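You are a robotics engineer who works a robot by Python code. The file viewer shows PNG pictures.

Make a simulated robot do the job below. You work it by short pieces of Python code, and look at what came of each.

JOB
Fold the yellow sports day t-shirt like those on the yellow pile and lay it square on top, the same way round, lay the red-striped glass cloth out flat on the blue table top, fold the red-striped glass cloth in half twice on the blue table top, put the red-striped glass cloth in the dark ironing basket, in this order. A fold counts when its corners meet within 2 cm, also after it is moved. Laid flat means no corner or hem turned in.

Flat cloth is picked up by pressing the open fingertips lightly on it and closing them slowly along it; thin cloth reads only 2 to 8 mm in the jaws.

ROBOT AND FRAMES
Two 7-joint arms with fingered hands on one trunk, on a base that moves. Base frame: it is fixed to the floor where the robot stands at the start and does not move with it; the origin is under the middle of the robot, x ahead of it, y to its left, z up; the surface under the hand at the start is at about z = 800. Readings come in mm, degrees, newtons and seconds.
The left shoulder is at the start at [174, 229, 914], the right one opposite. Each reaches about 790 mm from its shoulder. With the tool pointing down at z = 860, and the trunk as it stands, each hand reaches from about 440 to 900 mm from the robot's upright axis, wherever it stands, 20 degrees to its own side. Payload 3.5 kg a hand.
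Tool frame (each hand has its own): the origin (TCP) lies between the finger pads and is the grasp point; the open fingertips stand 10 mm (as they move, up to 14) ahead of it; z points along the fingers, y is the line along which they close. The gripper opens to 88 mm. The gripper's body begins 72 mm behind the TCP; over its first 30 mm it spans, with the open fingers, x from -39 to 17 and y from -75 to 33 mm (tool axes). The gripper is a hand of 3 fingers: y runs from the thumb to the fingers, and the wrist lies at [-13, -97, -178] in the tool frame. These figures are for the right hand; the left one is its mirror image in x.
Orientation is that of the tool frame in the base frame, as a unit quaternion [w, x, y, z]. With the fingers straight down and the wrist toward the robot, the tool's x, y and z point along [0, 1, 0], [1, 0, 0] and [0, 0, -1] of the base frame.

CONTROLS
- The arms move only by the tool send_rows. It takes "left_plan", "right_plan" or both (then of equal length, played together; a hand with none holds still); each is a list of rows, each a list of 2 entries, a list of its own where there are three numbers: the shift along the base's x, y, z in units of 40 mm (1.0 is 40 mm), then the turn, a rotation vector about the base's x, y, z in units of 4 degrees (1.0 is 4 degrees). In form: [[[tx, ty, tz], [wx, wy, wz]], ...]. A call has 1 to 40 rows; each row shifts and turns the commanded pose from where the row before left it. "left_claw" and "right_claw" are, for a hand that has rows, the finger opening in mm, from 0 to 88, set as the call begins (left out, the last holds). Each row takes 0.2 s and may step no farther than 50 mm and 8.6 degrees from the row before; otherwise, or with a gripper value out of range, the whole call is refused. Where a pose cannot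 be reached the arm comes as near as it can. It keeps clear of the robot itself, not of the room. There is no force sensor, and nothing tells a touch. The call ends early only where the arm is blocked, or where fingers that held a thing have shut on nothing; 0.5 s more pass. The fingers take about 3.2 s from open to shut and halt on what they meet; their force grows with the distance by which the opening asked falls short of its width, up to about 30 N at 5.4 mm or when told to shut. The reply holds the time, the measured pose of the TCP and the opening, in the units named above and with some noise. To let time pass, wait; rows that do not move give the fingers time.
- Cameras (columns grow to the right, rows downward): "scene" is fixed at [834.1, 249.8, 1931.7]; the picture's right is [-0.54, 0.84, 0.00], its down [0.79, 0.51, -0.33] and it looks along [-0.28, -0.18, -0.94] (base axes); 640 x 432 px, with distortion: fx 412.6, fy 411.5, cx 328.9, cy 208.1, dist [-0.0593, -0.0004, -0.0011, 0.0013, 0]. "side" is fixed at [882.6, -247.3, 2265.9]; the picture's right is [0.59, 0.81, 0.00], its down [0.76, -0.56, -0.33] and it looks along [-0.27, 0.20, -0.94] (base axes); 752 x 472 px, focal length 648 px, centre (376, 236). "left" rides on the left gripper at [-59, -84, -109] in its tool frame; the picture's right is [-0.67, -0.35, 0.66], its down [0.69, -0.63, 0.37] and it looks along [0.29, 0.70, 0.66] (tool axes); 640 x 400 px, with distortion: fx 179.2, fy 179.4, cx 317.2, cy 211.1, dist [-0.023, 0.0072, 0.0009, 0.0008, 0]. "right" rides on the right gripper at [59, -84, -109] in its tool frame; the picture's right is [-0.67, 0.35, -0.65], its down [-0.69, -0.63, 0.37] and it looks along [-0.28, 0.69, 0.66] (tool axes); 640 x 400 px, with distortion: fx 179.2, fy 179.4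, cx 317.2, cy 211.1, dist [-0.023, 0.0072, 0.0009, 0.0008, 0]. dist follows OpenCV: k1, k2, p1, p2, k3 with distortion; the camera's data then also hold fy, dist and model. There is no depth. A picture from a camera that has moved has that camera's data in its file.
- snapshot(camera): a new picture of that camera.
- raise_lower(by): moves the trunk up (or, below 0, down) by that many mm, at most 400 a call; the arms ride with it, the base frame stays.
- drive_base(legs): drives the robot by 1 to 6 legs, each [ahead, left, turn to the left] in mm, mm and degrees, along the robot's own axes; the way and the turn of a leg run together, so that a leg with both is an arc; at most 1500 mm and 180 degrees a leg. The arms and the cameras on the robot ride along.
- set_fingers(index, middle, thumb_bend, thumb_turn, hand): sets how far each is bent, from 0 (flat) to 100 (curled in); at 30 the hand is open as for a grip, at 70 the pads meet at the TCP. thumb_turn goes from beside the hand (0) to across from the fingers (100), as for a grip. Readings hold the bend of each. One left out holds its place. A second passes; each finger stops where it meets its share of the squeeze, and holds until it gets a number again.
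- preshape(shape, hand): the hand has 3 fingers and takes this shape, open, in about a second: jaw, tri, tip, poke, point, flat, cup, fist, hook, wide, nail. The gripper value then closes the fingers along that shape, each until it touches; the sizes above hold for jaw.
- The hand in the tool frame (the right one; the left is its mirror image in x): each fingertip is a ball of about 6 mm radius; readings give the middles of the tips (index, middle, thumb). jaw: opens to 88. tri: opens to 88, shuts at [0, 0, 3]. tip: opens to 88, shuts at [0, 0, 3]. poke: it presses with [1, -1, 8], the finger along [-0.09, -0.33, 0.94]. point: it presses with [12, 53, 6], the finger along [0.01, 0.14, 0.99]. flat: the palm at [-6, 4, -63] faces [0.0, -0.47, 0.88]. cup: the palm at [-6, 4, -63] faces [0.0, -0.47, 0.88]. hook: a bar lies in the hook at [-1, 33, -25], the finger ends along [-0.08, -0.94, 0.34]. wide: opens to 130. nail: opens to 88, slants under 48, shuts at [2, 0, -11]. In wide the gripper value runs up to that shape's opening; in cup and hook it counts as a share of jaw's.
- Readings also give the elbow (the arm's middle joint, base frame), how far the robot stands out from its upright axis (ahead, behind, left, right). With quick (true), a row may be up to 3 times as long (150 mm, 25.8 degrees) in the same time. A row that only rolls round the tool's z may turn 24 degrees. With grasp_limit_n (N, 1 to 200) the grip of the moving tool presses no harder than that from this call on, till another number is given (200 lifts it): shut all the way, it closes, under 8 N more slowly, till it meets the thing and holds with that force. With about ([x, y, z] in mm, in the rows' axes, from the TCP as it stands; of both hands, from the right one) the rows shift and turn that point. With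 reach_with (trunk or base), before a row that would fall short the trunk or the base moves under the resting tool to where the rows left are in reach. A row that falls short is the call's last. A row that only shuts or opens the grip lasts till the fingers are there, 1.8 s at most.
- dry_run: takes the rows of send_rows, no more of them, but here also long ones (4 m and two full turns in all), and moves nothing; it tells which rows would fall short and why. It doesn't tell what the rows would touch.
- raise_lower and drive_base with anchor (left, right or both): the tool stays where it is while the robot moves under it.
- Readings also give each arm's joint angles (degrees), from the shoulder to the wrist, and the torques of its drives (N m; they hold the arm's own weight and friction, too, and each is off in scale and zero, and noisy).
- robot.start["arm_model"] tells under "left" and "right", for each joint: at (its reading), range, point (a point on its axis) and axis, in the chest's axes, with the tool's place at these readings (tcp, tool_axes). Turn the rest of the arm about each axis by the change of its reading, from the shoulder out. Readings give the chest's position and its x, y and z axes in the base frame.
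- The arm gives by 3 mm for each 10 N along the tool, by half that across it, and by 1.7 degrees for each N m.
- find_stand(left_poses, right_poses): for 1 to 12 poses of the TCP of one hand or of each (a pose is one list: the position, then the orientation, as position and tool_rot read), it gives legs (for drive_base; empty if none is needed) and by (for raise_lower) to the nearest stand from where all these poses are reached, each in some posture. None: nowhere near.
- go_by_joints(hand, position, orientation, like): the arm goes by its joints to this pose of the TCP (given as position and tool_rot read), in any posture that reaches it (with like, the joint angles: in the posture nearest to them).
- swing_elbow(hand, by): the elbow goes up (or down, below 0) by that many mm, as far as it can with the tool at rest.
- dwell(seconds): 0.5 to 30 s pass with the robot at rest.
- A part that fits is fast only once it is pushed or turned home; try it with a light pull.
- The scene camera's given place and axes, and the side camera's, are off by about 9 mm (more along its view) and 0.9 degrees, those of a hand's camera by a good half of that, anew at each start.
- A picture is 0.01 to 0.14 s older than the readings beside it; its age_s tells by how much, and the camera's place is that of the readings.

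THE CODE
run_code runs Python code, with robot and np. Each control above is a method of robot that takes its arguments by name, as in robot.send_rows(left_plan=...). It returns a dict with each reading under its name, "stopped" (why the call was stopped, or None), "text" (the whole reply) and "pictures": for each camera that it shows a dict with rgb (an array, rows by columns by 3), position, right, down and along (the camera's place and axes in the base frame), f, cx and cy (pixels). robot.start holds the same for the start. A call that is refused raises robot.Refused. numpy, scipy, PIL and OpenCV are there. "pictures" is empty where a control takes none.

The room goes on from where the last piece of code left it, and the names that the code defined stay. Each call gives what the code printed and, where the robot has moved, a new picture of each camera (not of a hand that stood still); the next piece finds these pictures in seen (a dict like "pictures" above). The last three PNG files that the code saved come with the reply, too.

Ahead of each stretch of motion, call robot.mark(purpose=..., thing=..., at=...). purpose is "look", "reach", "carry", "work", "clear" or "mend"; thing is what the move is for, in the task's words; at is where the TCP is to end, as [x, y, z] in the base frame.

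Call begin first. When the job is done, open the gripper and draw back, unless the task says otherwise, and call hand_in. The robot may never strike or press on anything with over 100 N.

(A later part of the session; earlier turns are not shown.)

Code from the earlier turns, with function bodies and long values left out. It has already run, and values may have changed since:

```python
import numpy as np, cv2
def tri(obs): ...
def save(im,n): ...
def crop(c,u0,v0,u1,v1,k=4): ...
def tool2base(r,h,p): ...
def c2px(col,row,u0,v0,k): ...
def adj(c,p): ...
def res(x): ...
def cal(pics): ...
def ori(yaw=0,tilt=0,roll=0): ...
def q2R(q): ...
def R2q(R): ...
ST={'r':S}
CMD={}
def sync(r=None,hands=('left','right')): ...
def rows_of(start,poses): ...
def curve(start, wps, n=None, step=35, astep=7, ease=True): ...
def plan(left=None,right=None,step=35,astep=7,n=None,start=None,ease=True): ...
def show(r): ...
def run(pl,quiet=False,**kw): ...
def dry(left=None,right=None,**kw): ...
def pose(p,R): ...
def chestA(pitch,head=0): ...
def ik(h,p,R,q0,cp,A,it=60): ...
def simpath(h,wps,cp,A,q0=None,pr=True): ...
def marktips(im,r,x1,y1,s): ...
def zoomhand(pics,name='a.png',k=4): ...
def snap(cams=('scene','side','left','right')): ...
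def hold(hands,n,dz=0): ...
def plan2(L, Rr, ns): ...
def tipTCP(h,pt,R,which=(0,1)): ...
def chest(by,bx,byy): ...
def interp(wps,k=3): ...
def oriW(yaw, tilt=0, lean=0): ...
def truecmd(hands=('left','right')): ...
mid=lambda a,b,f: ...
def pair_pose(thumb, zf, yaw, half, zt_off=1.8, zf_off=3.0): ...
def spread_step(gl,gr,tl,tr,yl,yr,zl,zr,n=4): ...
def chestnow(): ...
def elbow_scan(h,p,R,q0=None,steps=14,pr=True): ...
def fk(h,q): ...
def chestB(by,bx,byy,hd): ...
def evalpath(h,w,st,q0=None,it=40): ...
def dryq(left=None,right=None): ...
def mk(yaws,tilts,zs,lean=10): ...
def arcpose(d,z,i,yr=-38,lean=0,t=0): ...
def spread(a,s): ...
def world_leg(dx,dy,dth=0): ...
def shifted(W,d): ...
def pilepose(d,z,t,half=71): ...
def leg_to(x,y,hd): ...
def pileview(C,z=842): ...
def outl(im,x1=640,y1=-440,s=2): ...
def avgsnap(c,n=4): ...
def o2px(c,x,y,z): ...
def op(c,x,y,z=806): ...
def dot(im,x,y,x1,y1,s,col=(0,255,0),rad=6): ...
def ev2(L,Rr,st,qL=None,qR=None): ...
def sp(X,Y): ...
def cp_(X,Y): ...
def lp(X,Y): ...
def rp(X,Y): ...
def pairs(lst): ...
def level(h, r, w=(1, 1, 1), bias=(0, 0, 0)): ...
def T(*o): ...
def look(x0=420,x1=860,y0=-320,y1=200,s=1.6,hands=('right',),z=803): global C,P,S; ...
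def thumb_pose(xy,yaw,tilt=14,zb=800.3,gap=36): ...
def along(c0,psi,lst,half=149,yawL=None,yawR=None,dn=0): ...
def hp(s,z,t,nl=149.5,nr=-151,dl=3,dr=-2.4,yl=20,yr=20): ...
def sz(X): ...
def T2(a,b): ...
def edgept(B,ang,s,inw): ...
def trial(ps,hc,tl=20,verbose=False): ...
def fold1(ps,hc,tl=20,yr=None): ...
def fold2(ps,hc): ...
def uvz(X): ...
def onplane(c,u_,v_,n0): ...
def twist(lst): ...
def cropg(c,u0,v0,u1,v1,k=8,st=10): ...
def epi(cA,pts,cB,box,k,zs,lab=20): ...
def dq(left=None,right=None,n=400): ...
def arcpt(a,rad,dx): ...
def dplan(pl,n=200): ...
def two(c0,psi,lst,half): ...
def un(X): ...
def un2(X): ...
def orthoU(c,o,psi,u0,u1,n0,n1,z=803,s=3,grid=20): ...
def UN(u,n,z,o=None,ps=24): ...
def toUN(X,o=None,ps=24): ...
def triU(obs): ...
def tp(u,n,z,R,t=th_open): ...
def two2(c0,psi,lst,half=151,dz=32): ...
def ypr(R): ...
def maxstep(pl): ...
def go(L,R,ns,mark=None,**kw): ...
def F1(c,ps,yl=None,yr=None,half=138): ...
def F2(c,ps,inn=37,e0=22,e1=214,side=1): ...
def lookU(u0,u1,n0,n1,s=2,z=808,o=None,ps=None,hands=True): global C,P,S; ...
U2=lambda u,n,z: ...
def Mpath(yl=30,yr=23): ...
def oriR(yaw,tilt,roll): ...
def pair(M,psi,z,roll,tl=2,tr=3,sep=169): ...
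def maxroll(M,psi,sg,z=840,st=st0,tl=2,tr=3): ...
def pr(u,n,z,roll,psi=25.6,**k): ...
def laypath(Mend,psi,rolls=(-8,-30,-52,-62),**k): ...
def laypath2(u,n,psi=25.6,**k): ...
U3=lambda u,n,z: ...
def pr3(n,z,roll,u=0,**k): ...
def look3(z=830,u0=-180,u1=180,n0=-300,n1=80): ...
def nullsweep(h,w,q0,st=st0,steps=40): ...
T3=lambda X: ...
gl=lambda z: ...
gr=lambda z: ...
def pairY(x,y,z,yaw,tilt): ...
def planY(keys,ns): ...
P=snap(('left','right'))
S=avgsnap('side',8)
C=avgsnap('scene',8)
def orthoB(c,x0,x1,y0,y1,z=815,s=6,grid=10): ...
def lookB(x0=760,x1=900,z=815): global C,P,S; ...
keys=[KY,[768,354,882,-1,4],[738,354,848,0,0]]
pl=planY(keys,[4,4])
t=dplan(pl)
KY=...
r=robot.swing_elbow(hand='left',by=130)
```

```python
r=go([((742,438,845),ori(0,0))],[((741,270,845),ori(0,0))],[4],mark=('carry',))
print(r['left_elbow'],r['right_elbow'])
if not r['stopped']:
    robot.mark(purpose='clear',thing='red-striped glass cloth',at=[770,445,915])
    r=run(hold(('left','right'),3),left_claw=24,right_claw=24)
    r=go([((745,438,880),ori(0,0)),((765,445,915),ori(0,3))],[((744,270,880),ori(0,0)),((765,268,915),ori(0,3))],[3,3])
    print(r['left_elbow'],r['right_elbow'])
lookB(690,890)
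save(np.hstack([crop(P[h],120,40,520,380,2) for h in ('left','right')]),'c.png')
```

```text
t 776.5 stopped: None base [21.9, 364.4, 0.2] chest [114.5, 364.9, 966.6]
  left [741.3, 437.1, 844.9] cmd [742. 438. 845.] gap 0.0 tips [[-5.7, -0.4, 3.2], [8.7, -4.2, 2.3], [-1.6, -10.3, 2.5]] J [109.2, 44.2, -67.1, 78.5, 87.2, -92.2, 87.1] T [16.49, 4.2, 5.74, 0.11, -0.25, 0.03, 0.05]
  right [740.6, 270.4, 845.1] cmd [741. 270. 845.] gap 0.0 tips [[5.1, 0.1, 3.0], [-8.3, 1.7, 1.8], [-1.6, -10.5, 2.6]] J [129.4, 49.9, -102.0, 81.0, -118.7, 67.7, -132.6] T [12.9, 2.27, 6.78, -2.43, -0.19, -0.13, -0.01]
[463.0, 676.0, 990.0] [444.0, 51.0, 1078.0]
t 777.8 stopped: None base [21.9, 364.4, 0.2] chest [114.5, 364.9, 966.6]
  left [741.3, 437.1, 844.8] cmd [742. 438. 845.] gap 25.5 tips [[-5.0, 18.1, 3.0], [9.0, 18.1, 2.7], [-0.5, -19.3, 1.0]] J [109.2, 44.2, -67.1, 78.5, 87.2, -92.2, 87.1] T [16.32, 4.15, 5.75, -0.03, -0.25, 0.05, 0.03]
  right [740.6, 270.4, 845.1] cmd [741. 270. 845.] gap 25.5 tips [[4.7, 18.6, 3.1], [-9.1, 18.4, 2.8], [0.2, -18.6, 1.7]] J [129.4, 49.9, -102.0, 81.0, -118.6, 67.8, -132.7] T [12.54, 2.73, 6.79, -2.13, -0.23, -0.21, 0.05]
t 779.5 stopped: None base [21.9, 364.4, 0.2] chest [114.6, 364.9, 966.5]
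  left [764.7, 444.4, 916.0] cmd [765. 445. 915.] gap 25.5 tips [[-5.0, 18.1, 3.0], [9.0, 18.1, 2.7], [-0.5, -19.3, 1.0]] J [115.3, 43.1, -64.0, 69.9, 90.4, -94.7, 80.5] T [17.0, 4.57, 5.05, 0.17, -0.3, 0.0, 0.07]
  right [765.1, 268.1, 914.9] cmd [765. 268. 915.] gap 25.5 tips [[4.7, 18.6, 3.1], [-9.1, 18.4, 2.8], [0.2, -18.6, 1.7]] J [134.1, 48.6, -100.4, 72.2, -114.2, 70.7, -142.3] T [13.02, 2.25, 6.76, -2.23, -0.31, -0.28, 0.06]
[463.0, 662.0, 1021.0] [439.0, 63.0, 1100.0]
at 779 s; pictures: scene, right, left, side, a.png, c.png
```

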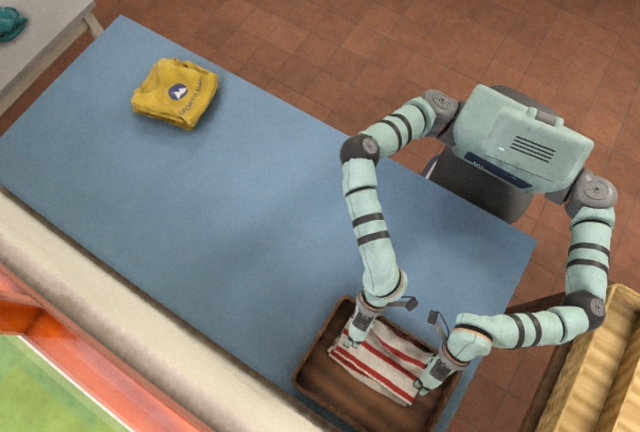

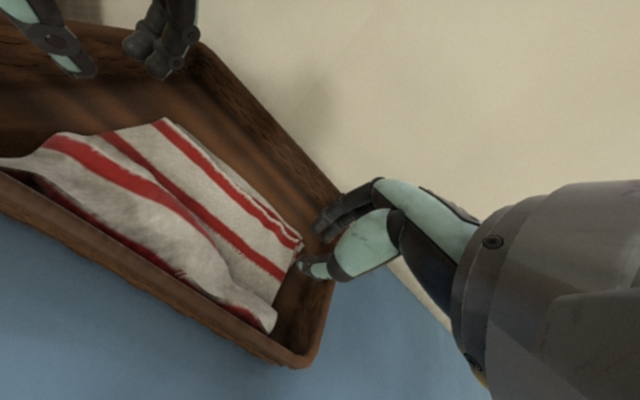

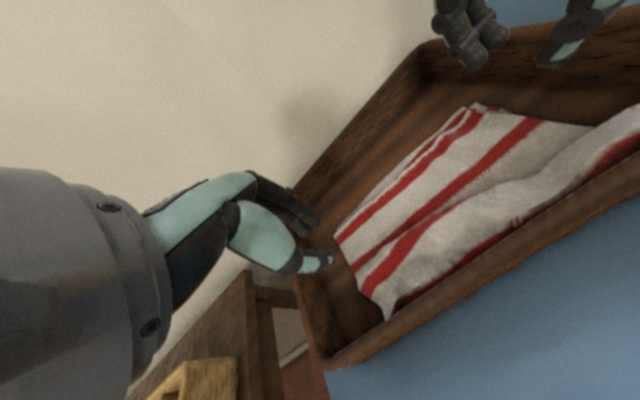

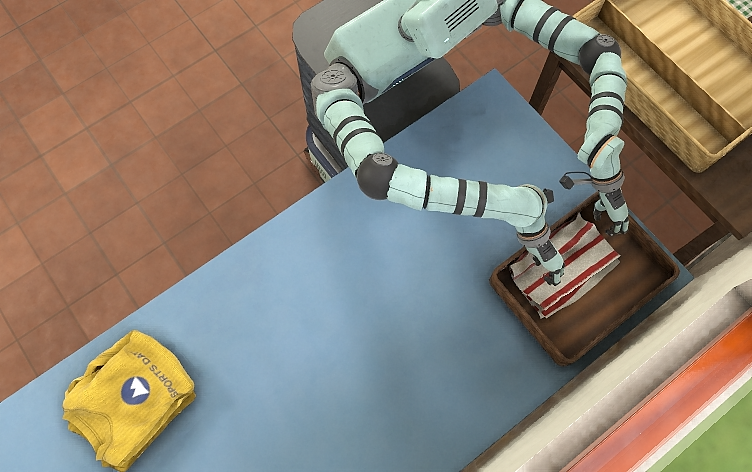

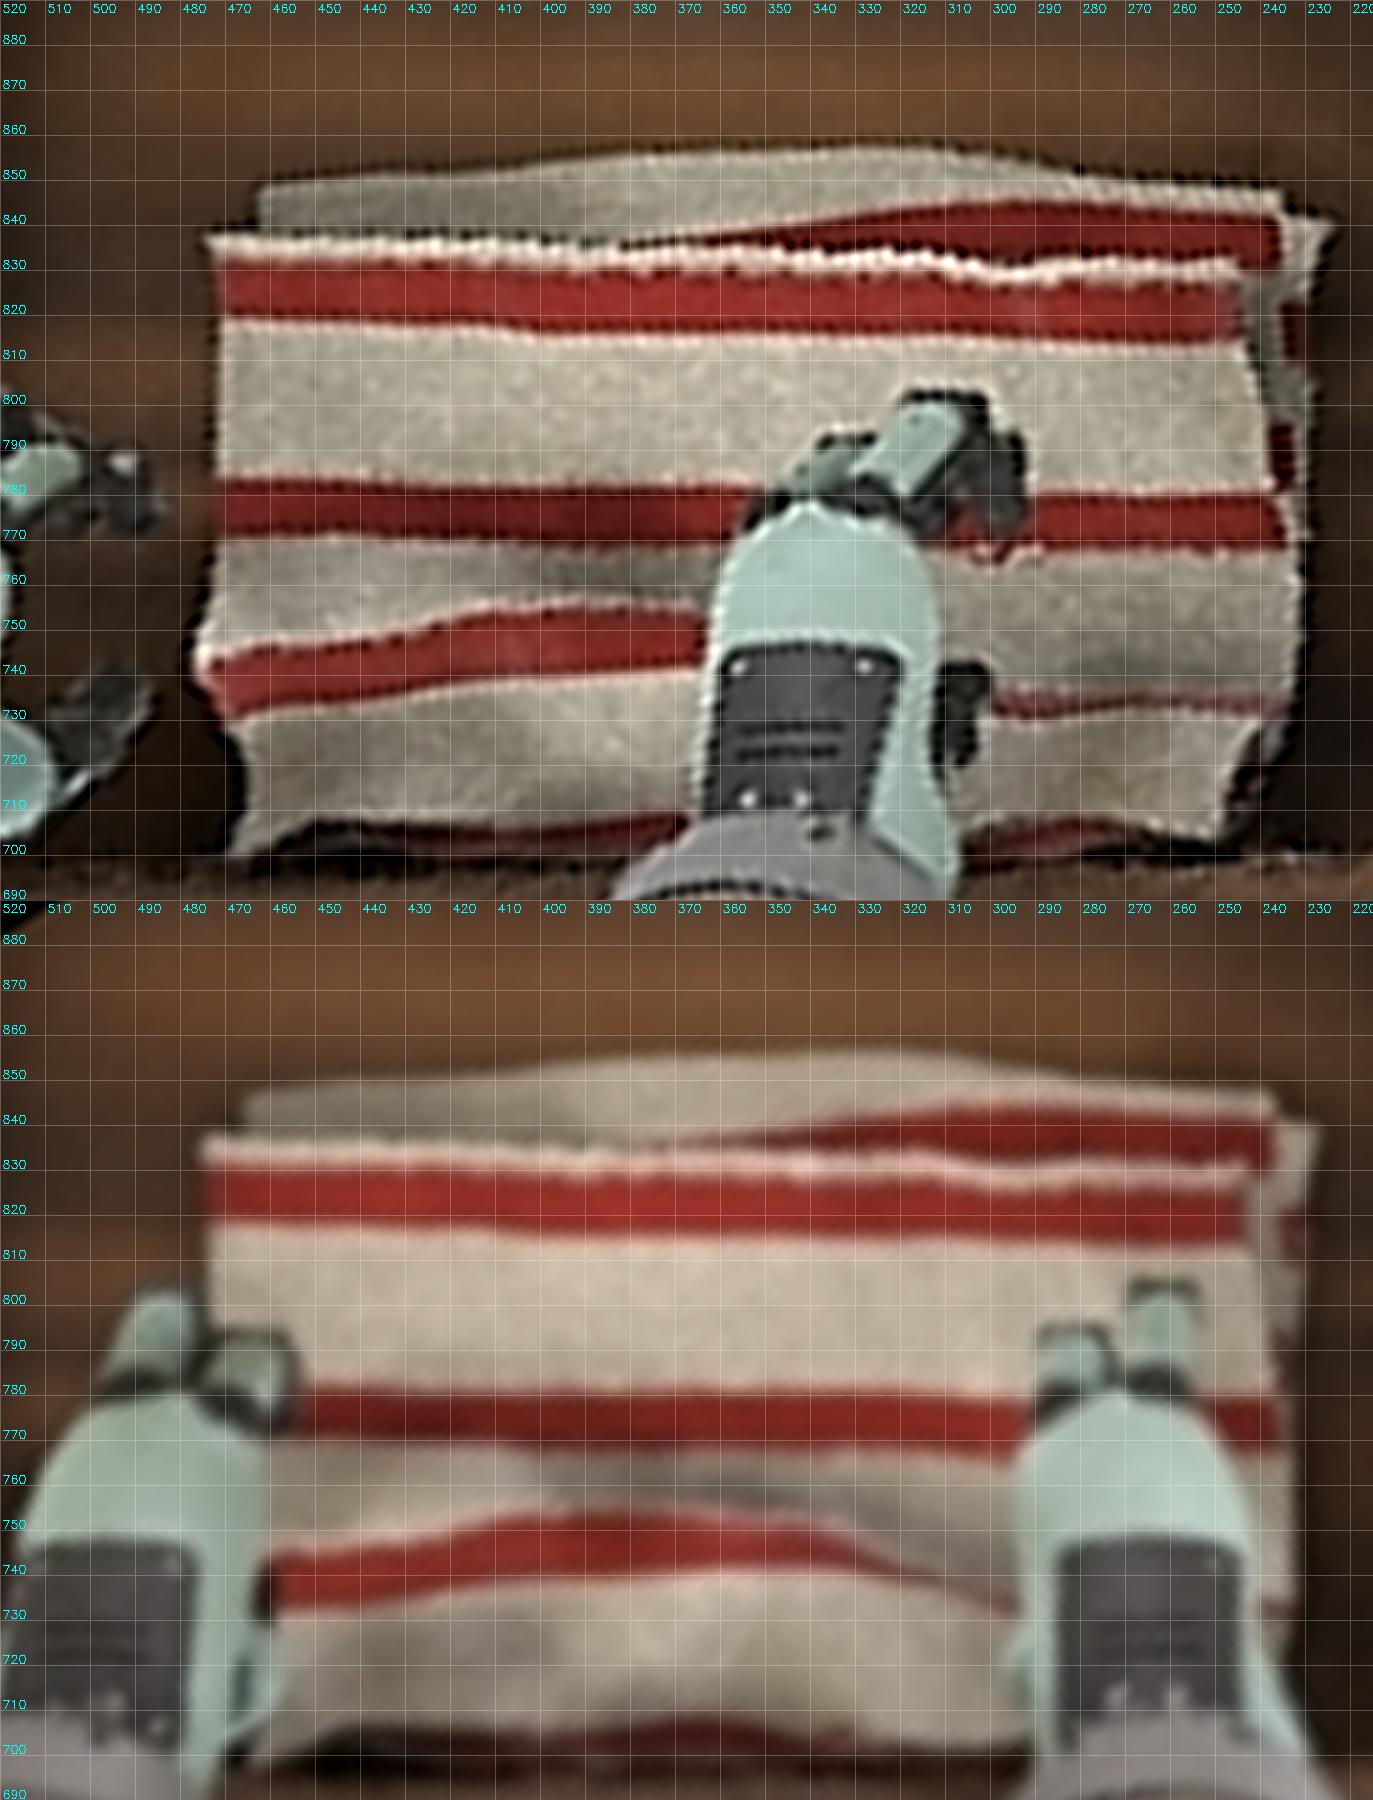

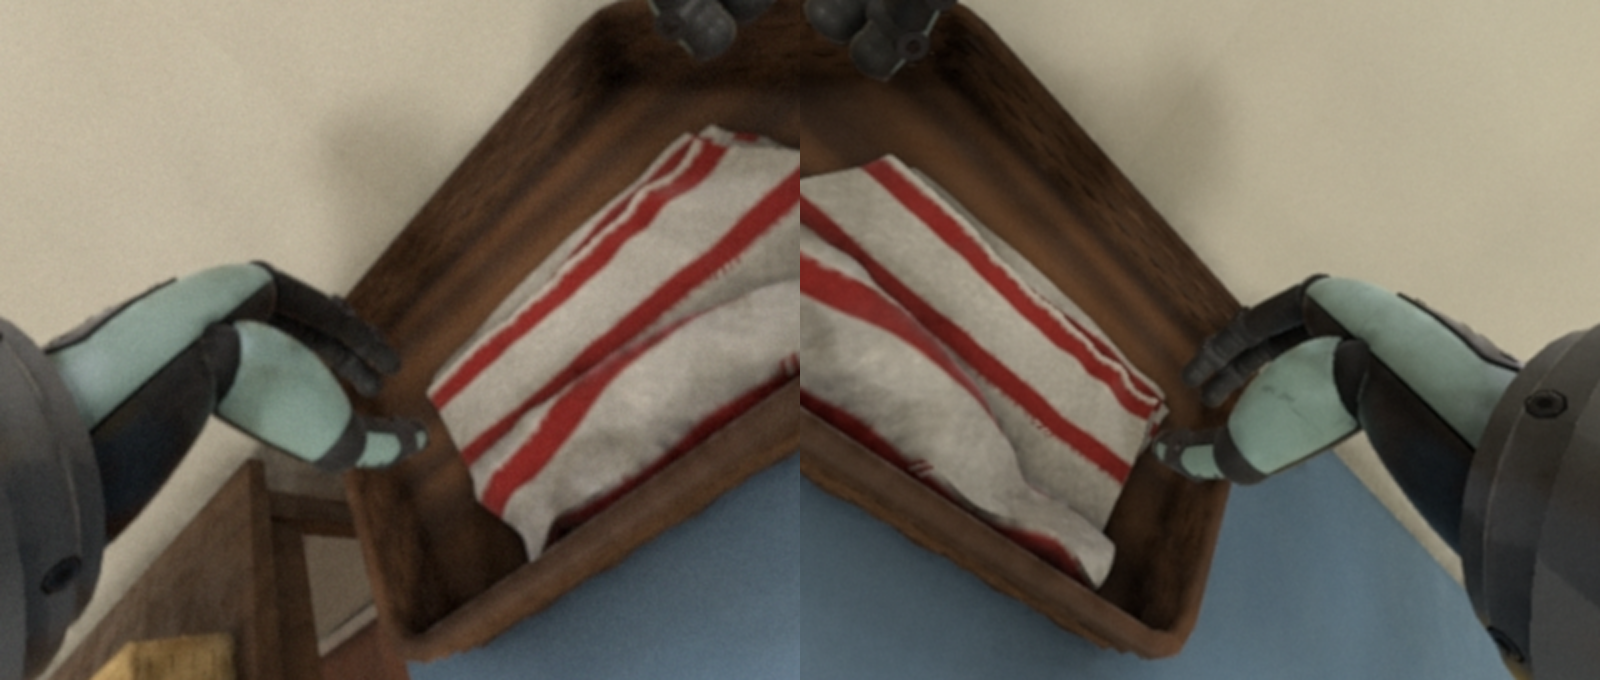

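```python
save(np.hstack([orthoB(c_,790,870,215,295,z=815,s=8) for c_ in (S,C)]),'b.png')
for tl in (5,10,15,20):
    print(tl, dq([((856,420,850),ori(0,tl)),((856,420,815),ori(0,tl))],[((815,262,850),ori(0,tl)),((815,262,820),ori(0,tl)),((860,240,820),ori(0,tl))],n=150))
```

```text
Traceback (most recent call last):
  File "code391", line 3, in <module>
    print(tl, dq([((856,420,850),ori(0,tl)),((856,420,815),ori(0,tl))],[((815,262,850),ori(0,tl)),((815,262,820),ori(0,tl)),((860,240,820),ori(0,tl))],n=150))
              ~~^^^^^^^^^^^^^^^^^^^^^^^^^^^^^^^^^^^^^^^^^^^^^^^^^^^^^^^^^^^^^^^^^^^^^^^^^^^^^^^^^^^^^^^^^^^^^^^^^^^^^^^^^^^^^^^^^^^^^^^^^^^^^^^^^^^^^^^^^^^^^
  File "code215", line 6, in dq
    t=robot.dry_run(**a)['text']
      ~~~~~~~~~~~~~^^^^^
Refused: give rows for one hand, or as many for the one as for the other
at 779 s; pictures: b.png
```

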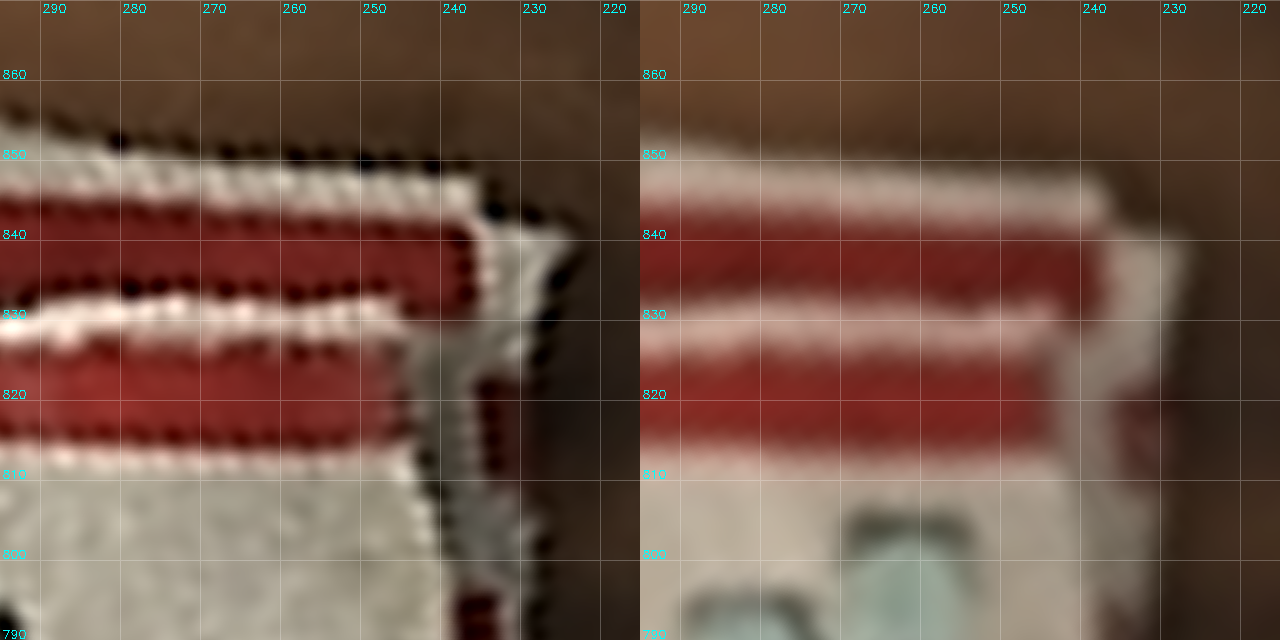

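```python
for tl in (5,10,15,20):
    print(tl, dq([((856,420,850),ori(0,tl)),((856,420,815),ori(0,tl)),((860,440,815),ori(0,tl))],[((815,262,850),ori(0,tl)),((815,262,820),ori(0,tl)),((860,240,820),ori(0,tl))],n=150))
st=(52,21.9,364.4,0.2)
for tl in (10,15,20):
    for h,p in (('left',(856,420,815)),('right',(860,250,820))):
        e,q=evalpath(h,[(p,ori(0,tl))],st); cp,A_=chestB(*st); print(tl,h,e,q.round(),(cp+A_@fk(h,q)[3][3]).round())
```

```text
5 left hand would fall short: row 1, 2 (row 1: the arm is stretched; short by 7.0 mm and 0.0 degrees; the last pose is in reach with the trunk moved by 
10 every row is in reach
15 every row is in reach
20 every row is in reach
10 left [0] [111.  23. -65.  33.  70. -65.  59.] [475. 566. 961.]
10 right [0] [ 120.   35. -100.   43. -112.   51. -147.] [ 475.  115. 1009.]
15 left [0] [108.  27. -67.  44.  62. -64.  68.] [477. 591. 953.]
15 right [0] [ 120.   38. -103.   51. -120.   46. -133.] [ 473.  100. 1016.]
20 left [0] [106.  30. -68.  51.  55. -62.  76.] [476. 608. 946.]
20 right [0] [ 121.   40. -105.   57. -132.   44. -119.] [ 471.   89. 1019.]
at 779 s; pictures: scene, side
```

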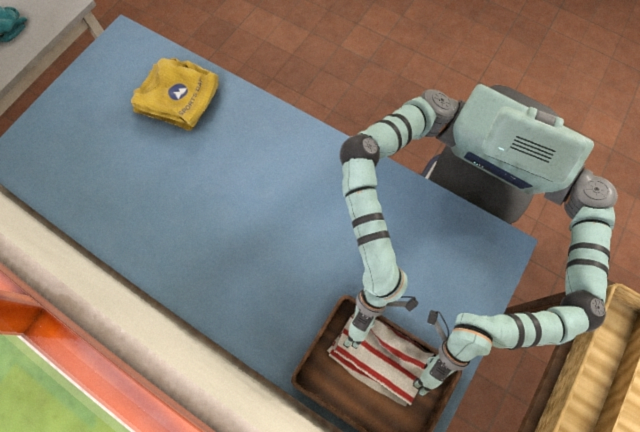

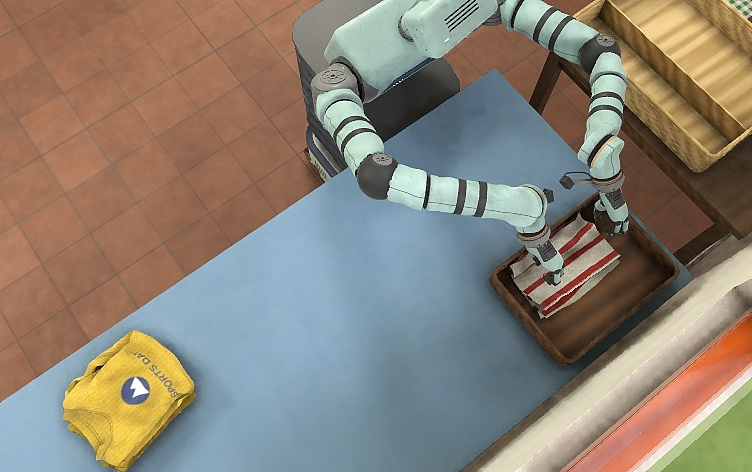

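```python
oL=ori(-15,13); oR=ori(0,13)
r=go([((850,397,860),oL),((855.7,392.7,820),oL)],[((810,263,875),oR),((817,262,840),oR)],[5,6],mark=('mend',),left_claw=6,right_claw=6)
print(r['left_elbow'],r['right_elbow'])
def tipsW(h): return (np.array(ST['r'][h+'_position'])+q2R(ST['r'][h+'_tool_rot']).apply(np.array(ST['r'][h+'_fingertips']))).round(1)
print(tipsW('left'),tipsW('right'))
P=snap(('left','right'))
save(np.hstack([crop(P[h],230,170,410,330,4) for h in ('left','right')]),'c.png')
```

```text
t 782.8 stopped: None base [21.9, 364.4, 0.2] chest [114.8, 364.7, 966.6]
  left [855.4, 392.1, 819.9] cmd [855.7 392.7 820. ] gap 5.9 tips [[-5.0, 8.7, 3.2], [9.0, 8.1, 3.2], [0.0, -10.3, 2.2]] J [108.1, 25.2, -61.9, 39.1, 72.4, -56.4, 42.9] T [17.27, 4.47, 3.27, 0.72, -0.06, 0.05, -0.01]
  right [817.1, 262.5, 839.7] cmd [817. 262. 840.] gap 4.4 tips [[5.3, 8.6, 3.0], [-8.9, 9.0, 4.5], [0.2, -9.4, 2.8]] J [124.2, 44.9, -101.8, 68.9, -129.0, 55.6, -125.9] T [13.68, 3.23, 6.21, -1.97, -0.25, -0.2, 0.04]
[474.0, 583.0, 958.0] [459.0, 69.0, 1049.0]
[[863.  384.9 818.8]
 [866.1 398.5 818.7]
 [846.2 394.6 815.4]] [[826.1 267.8 838.7]
 [826.9 253.6 837.4]
 [808.6 262.7 834.8]]
at 783 s; pictures: scene, right, left, side, c.png
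```

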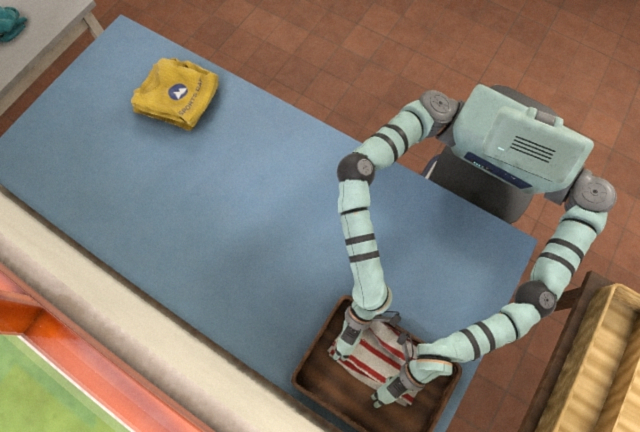

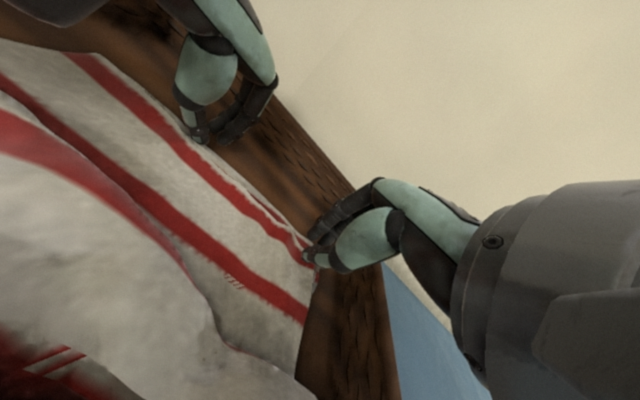

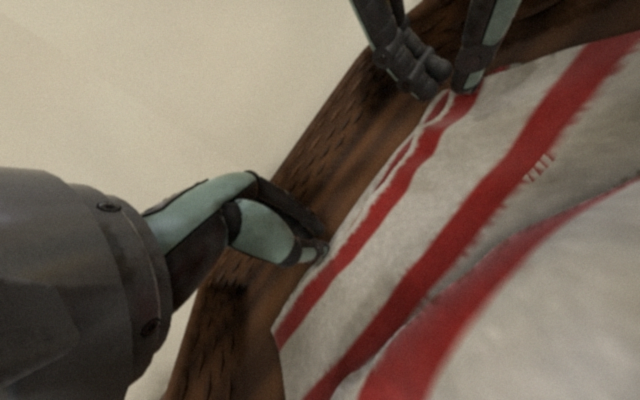

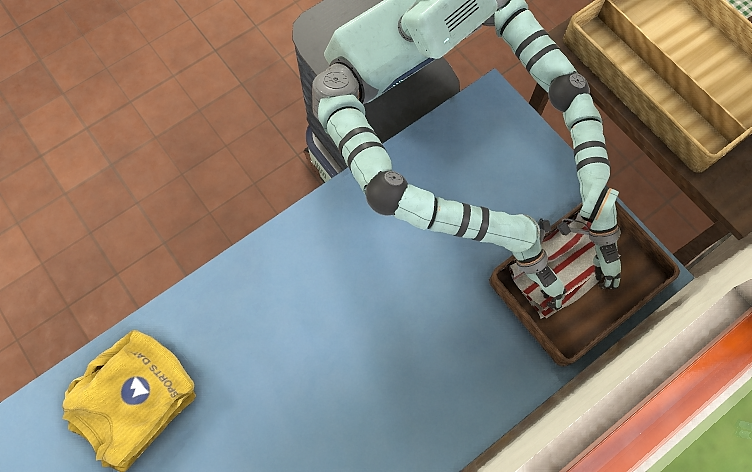

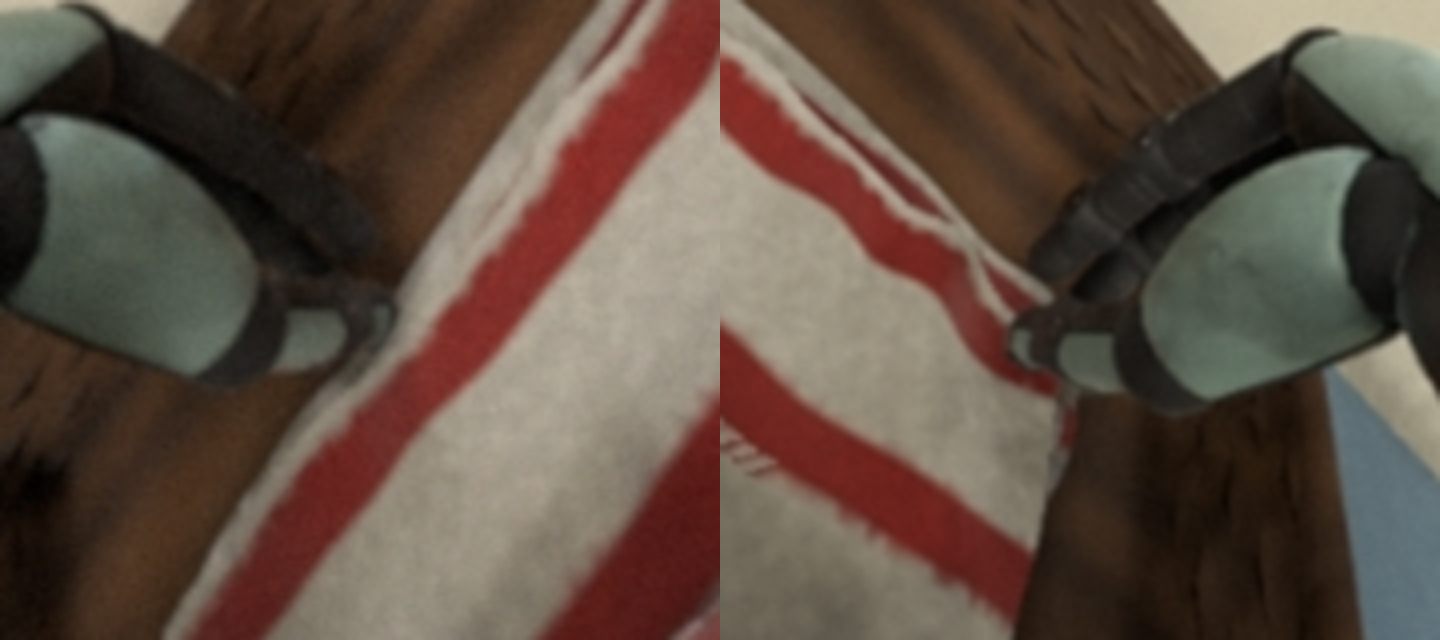

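```python
r=go([((855.7,392.7,816.5),oL)],None,[2])
print(tipsW('left'))
```

```text
t 783.4 stopped: None base [21.9, 364.4, 0.2] chest [114.0, 364.8, 966.8]
  left [854.9, 392.2, 818.9] cmd [855.7 392.7 816.5] gap 7.0 tips [[-5.0, 8.7, 3.2], [9.0, 8.1, 3.2], [-0.3, -9.3, 1.6]] J [107.9, 25.1, -61.9, 38.9, 72.3, -56.2, 42.8] T [14.42, 3.13, 2.76, 0.41, -0.04, 0.02, -0.01]
  right [816.6, 262.5, 840.1] cmd [817. 262. 840.] gap 4.4 tips [[5.3, 8.6, 3.0], [-8.9, 9.0, 4.5], [0.2, -9.4, 2.8]] J [124.1, 44.9, -101.8, 68.8, -129.0, 55.5, -125.9] T [13.05, 2.69, 6.36, -2.47, -0.2, -0.28, -0.02]
[[862.5 385.  817.8]
 [865.6 398.6 817.7]
 [846.4 394.2 815.2]]
at 783 s; pictures: scene, side
```

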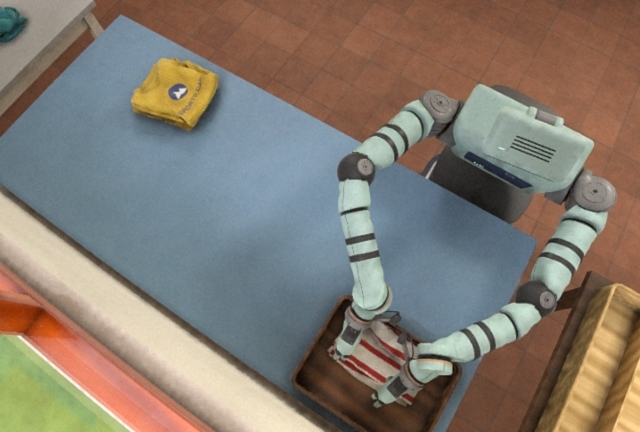

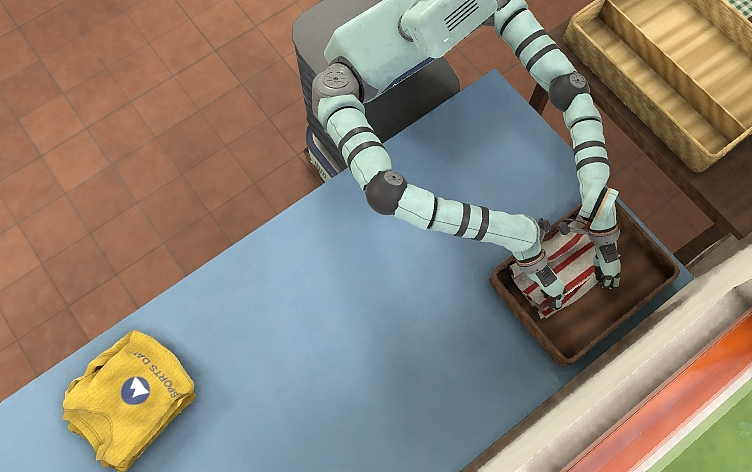

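```python
P0=snap(('left','right'))
r=go(None,[((819,262,824.5),oR)],[3])
P1=snap(('left','right'))
r=go(None,[((829,250,824.5),oR)],[4])
print(tipsW('right'))
P=snap(('left','right')); S=avgsnap('side',6)
save(np.hstack([orthoB(c_['left'],770,870,210,310,z=814,s=5) for c_ in (P0,P1,P)]),'b.png')
save(np.hstack([orthoB(c_['right'],770,870,210,310,z=814,s=5) for c_ in (P0,P1,P)]),'c.png')
save(orthoB(S,770,870,210,310,z=814,s=6),'a.png')
```

```text
t 784.4 stopped: None base [21.9, 364.4, 0.2] chest [113.8, 364.8, 966.7]
  left [854.8, 392.3, 819.0] cmd [855.7 392.7 816.5] gap 6.7 tips [[-5.0, 8.7, 3.2], [9.0, 8.1, 3.2], [-0.3, -9.3, 1.6]] J [108.0, 25.0, -61.8, 38.7, 72.4, -56.2, 42.6] T [14.56, 2.96, 2.43, 0.61, 0.19, -0.1, 0.0]
  right [818.9, 262.5, 824.1] cmd [819.  262.  824.5] gap 4.4 tips [[5.3, 8.6, 3.0], [-8.9, 9.0, 4.5], [0.2, -9.4, 2.8]] J [122.5, 44.0, -102.0, 68.0, -130.2, 54.2, -124.5] T [13.31, 2.73, 6.57, -2.35, -0.21, -0.27, -0.02]
t 785.6 stopped: None base [21.9, 364.4, 0.2] chest [113.9, 364.7, 966.7]
  left [855.1, 392.3, 819.4] cmd [855.7 392.7 816.5] gap 5.5 tips [[-5.0, 8.7, 3.2], [9.0, 8.1, 3.2], [0.1, -8.9, 3.2]] J [108.0, 25.0, -61.8, 38.7, 72.4, -56.2, 42.6] T [13.78, 2.64, 2.31, 0.91, 0.29, -0.32, 0.02]
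  right [828.6, 250.3, 824.2] cmd [829.  250.  824.5] gap 4.4 tips [[5.3, 8.6, 3.0], [-8.9, 9.0, 4.5], [0.2, -9.4, 2.8]] J [121.6, 44.2, -101.4, 65.2, -128.1, 52.6, -127.4] T [14.04, 3.42, 5.91, -1.81, -0.26, -0.16, 0.09]
[[837.6 255.6 823.2]
 [838.4 241.4 821.9]
 [820.1 250.5 819.3]]
at 786 s; pictures: scene, right, side, b.png, c.png, a.png
```

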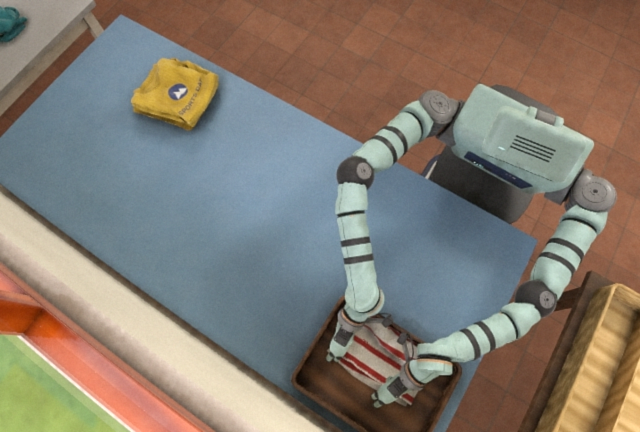

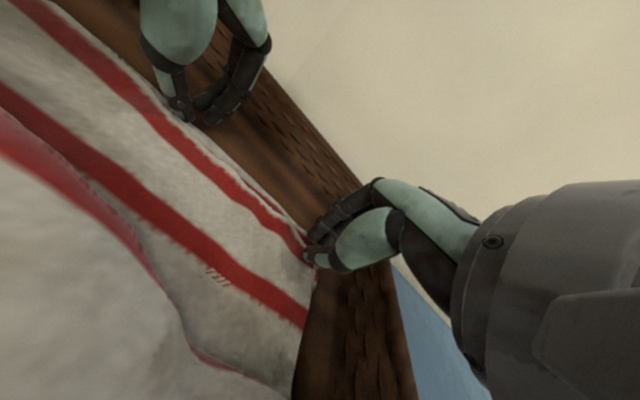

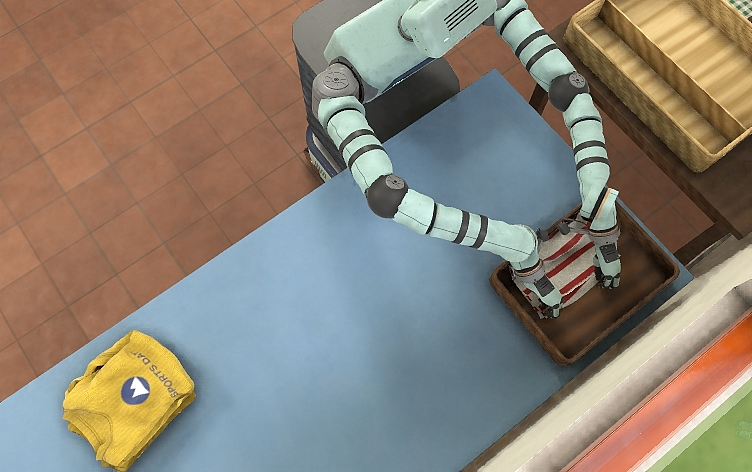

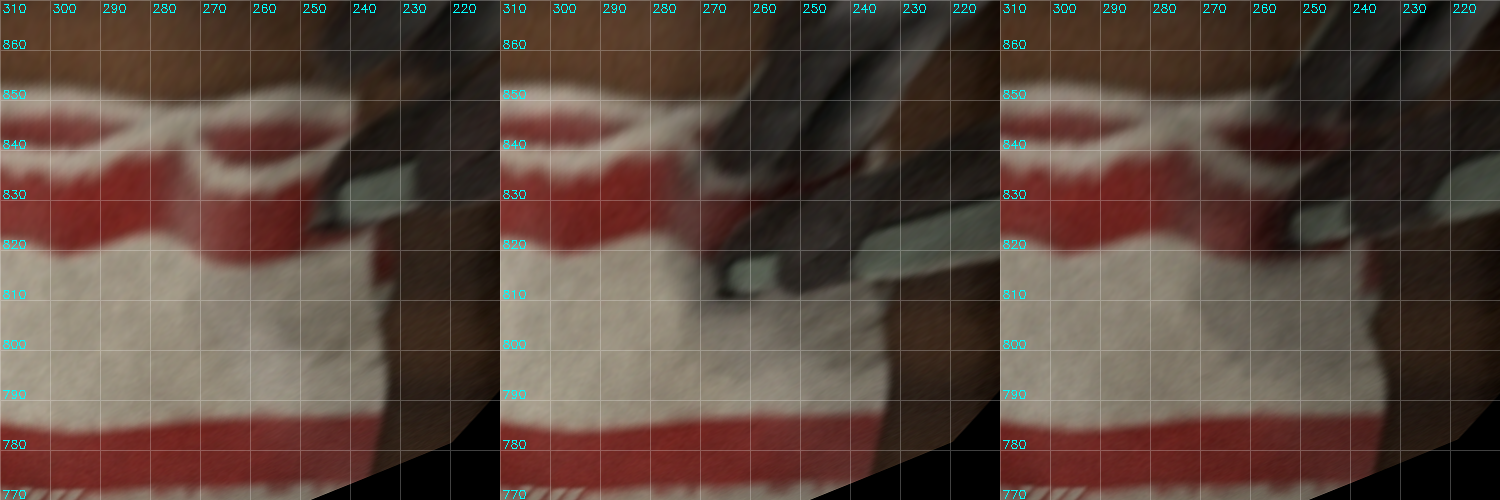

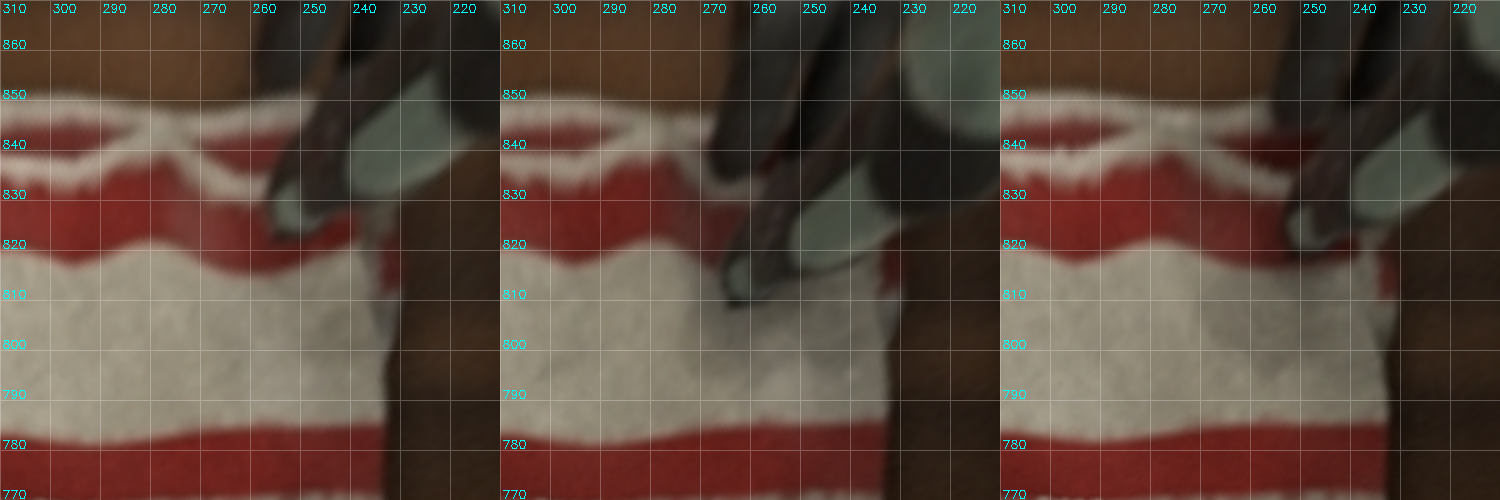

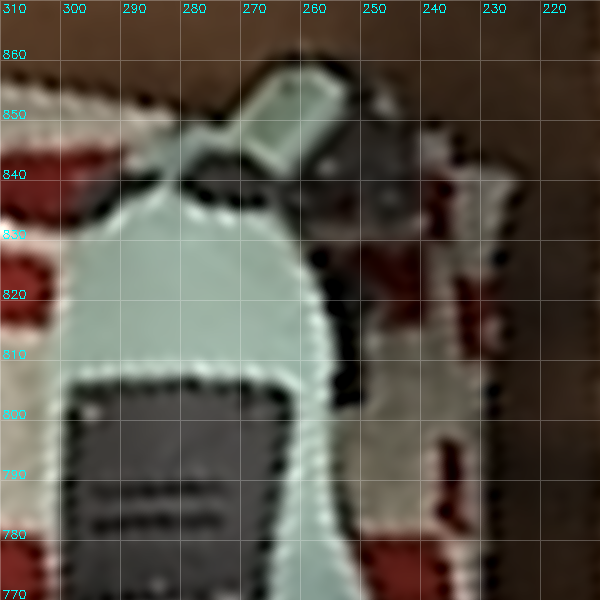

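```python
P0=P
r=go(None,[((829,250,823.1),oR),((835,245,823.1),oR)],[1,3])
print(tipsW('right'))
P=snap(('left','right')); S=avgsnap('side',6); C=avgsnap('scene',6)
save(np.hstack([orthoB(c_,770,870,210,310,z=814,s=4) for c_ in (P0['left'],P['left'],P0['right'],P['right'])]),'b.png')
save(np.hstack([orthoB(c_,770,870,210,310,z=814,s=6) for c_ in (S,C)]),'a.png')
```

```text
t 786.7 stopped: None base [21.9, 364.4, 0.2] chest [113.9, 364.7, 966.7]
  left [855.1, 392.3, 819.5] cmd [855.7 392.7 816.5] gap 6.3 tips [[-5.0, 8.7, 3.2], [9.0, 8.1, 3.2], [-0.3, -10.3, 3.3]] J [108.0, 25.0, -61.8, 38.7, 72.4, -56.2, 42.6] T [14.02, 2.61, 2.36, 0.65, 0.35, -0.38, -0.04]
  right [835.1, 245.4, 823.1] cmd [835.  245.  823.1] gap 4.4 tips [[5.3, 8.6, 3.0], [-8.9, 9.0, 4.5], [0.2, -9.4, 2.8]] J [120.9, 43.7, -101.1, 62.8, -126.6, 51.6, -129.4] T [13.16, 2.9, 6.01, -2.33, -0.21, -0.26, -0.04]
[[844.1 250.7 822.1]
 [844.9 236.5 820.8]
 [826.6 245.6 818.2]]
at 787 s; pictures: scene, right, side, b.png, a.png
```

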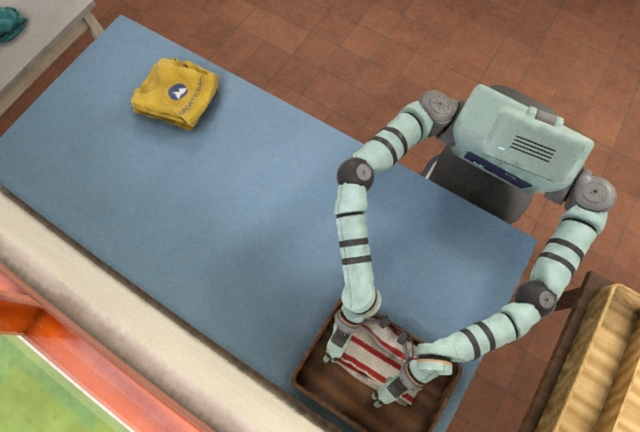

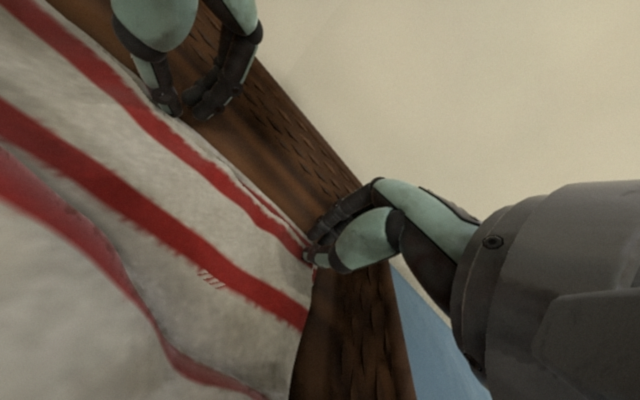

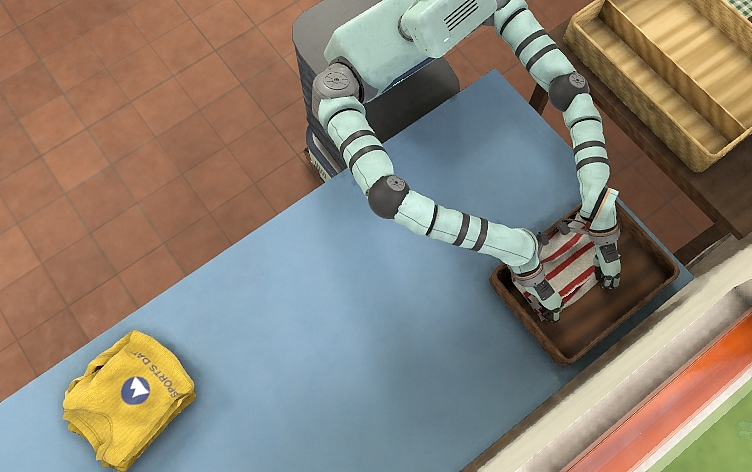

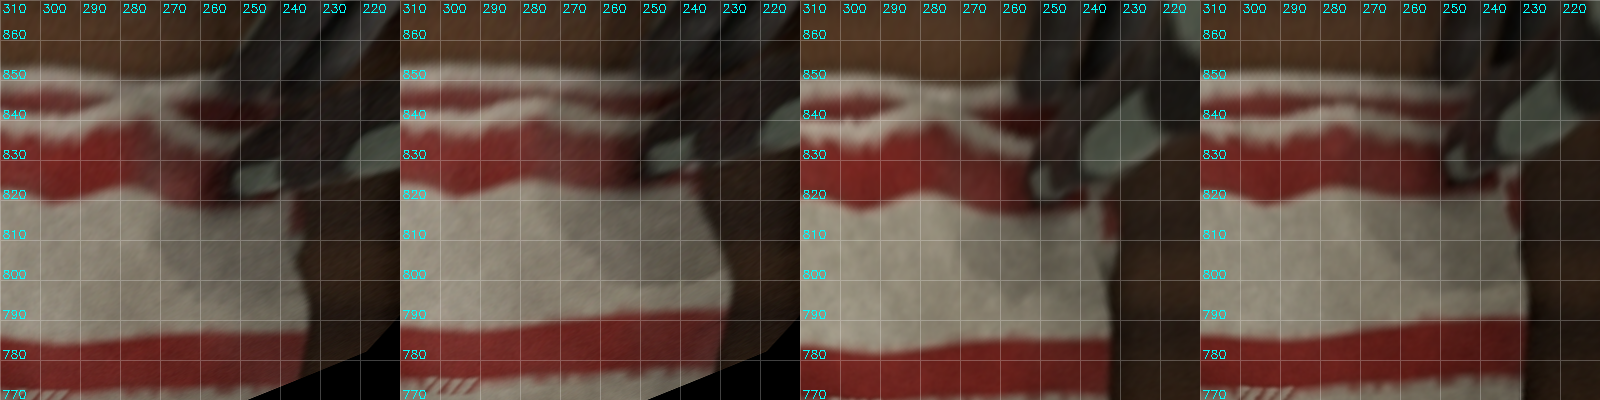

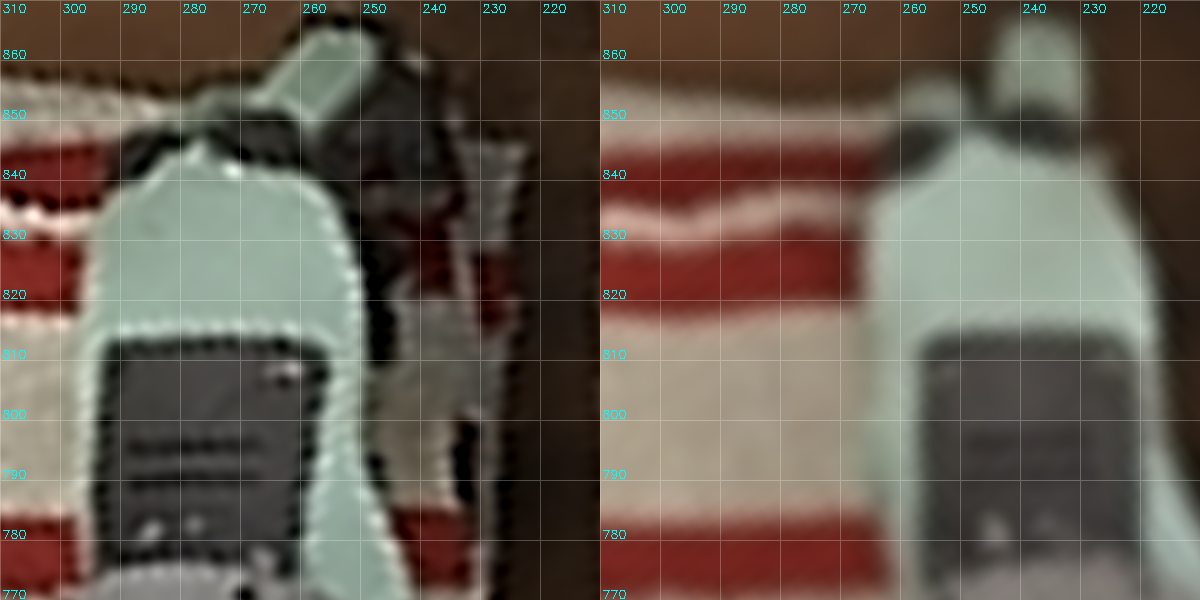

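```python
P0=P
r=go(None,[((835,238,823.0),oR),((835,238,821.0),oR)],[3,1])
r=robot.dwell(seconds=1.5); ST['r']=r
r=go(None,[((835,238,835),oR),((812,262,862),oR)],[2,3])
P=snap(('left','right')); S=avgsnap('side',6); C=avgsnap('scene',6)
save(np.hstack([orthoB(c_,770,870,210,310,z=814,s=6) for c_ in (P['left'],P['right'])]),'b.png')
save(np.hstack([orthoB(c_,770,870,210,310,z=814,s=6) for c_ in (S,C)]),'a.png')
```

```text
t 787.7 stopped: None base [21.9, 364.4, 0.2] chest [113.8, 364.7, 966.7]
  left [855.1, 392.3, 819.7] cmd [855.7 392.7 816.5] gap 5.9 tips [[-5.0, 8.7, 3.2], [9.0, 8.1, 3.2], [-0.3, -10.3, 3.3]] J [108.0, 25.0, -61.8, 38.7, 72.4, -56.2, 42.6] T [13.6, 2.59, 2.29, 0.84, 0.28, -0.3, -0.01]
  right [834.7, 238.6, 822.1] cmd [835. 238. 821.] gap 4.4 tips [[5.3, 8.6, 3.0], [-8.9, 9.0, 4.5], [0.5, -8.6, 3.4]] J [120.7, 44.7, -101.1, 63.5, -126.8, 51.1, -129.3] T [12.85, 2.9, 5.15, -2.06, -0.18, -0.03, 0.01]
t 790.8 stopped: None base [21.9, 364.4, 0.2] chest [113.9, 364.6, 966.7]
  left [854.9, 391.9, 819.6] cmd [855.7 392.7 816.5] gap 6.3 tips [[-5.0, 8.7, 3.2], [9.0, 8.1, 3.2], [-0.3, -10.3, 3.3]] J [108.0, 25.0, -61.8, 38.7, 72.4, -56.2, 42.6] T [13.84, 3.7, 2.34, 0.9, 0.21, -0.37, 0.01]
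  right [811.8, 262.1, 862.4] cmd [812. 262. 862.] gap 4.1 tips [[5.3, 8.6, 3.0], [-8.9, 9.0, 4.5], [0.5, -10.2, 3.0]] J [126.5, 46.1, -101.7, 70.1, -127.4, 57.3, -127.8] T [12.9, 2.68, 6.64, -2.47, -0.18, -0.26, -0.01]
at 791 s; pictures: scene, right, side, b.png, a.png
```

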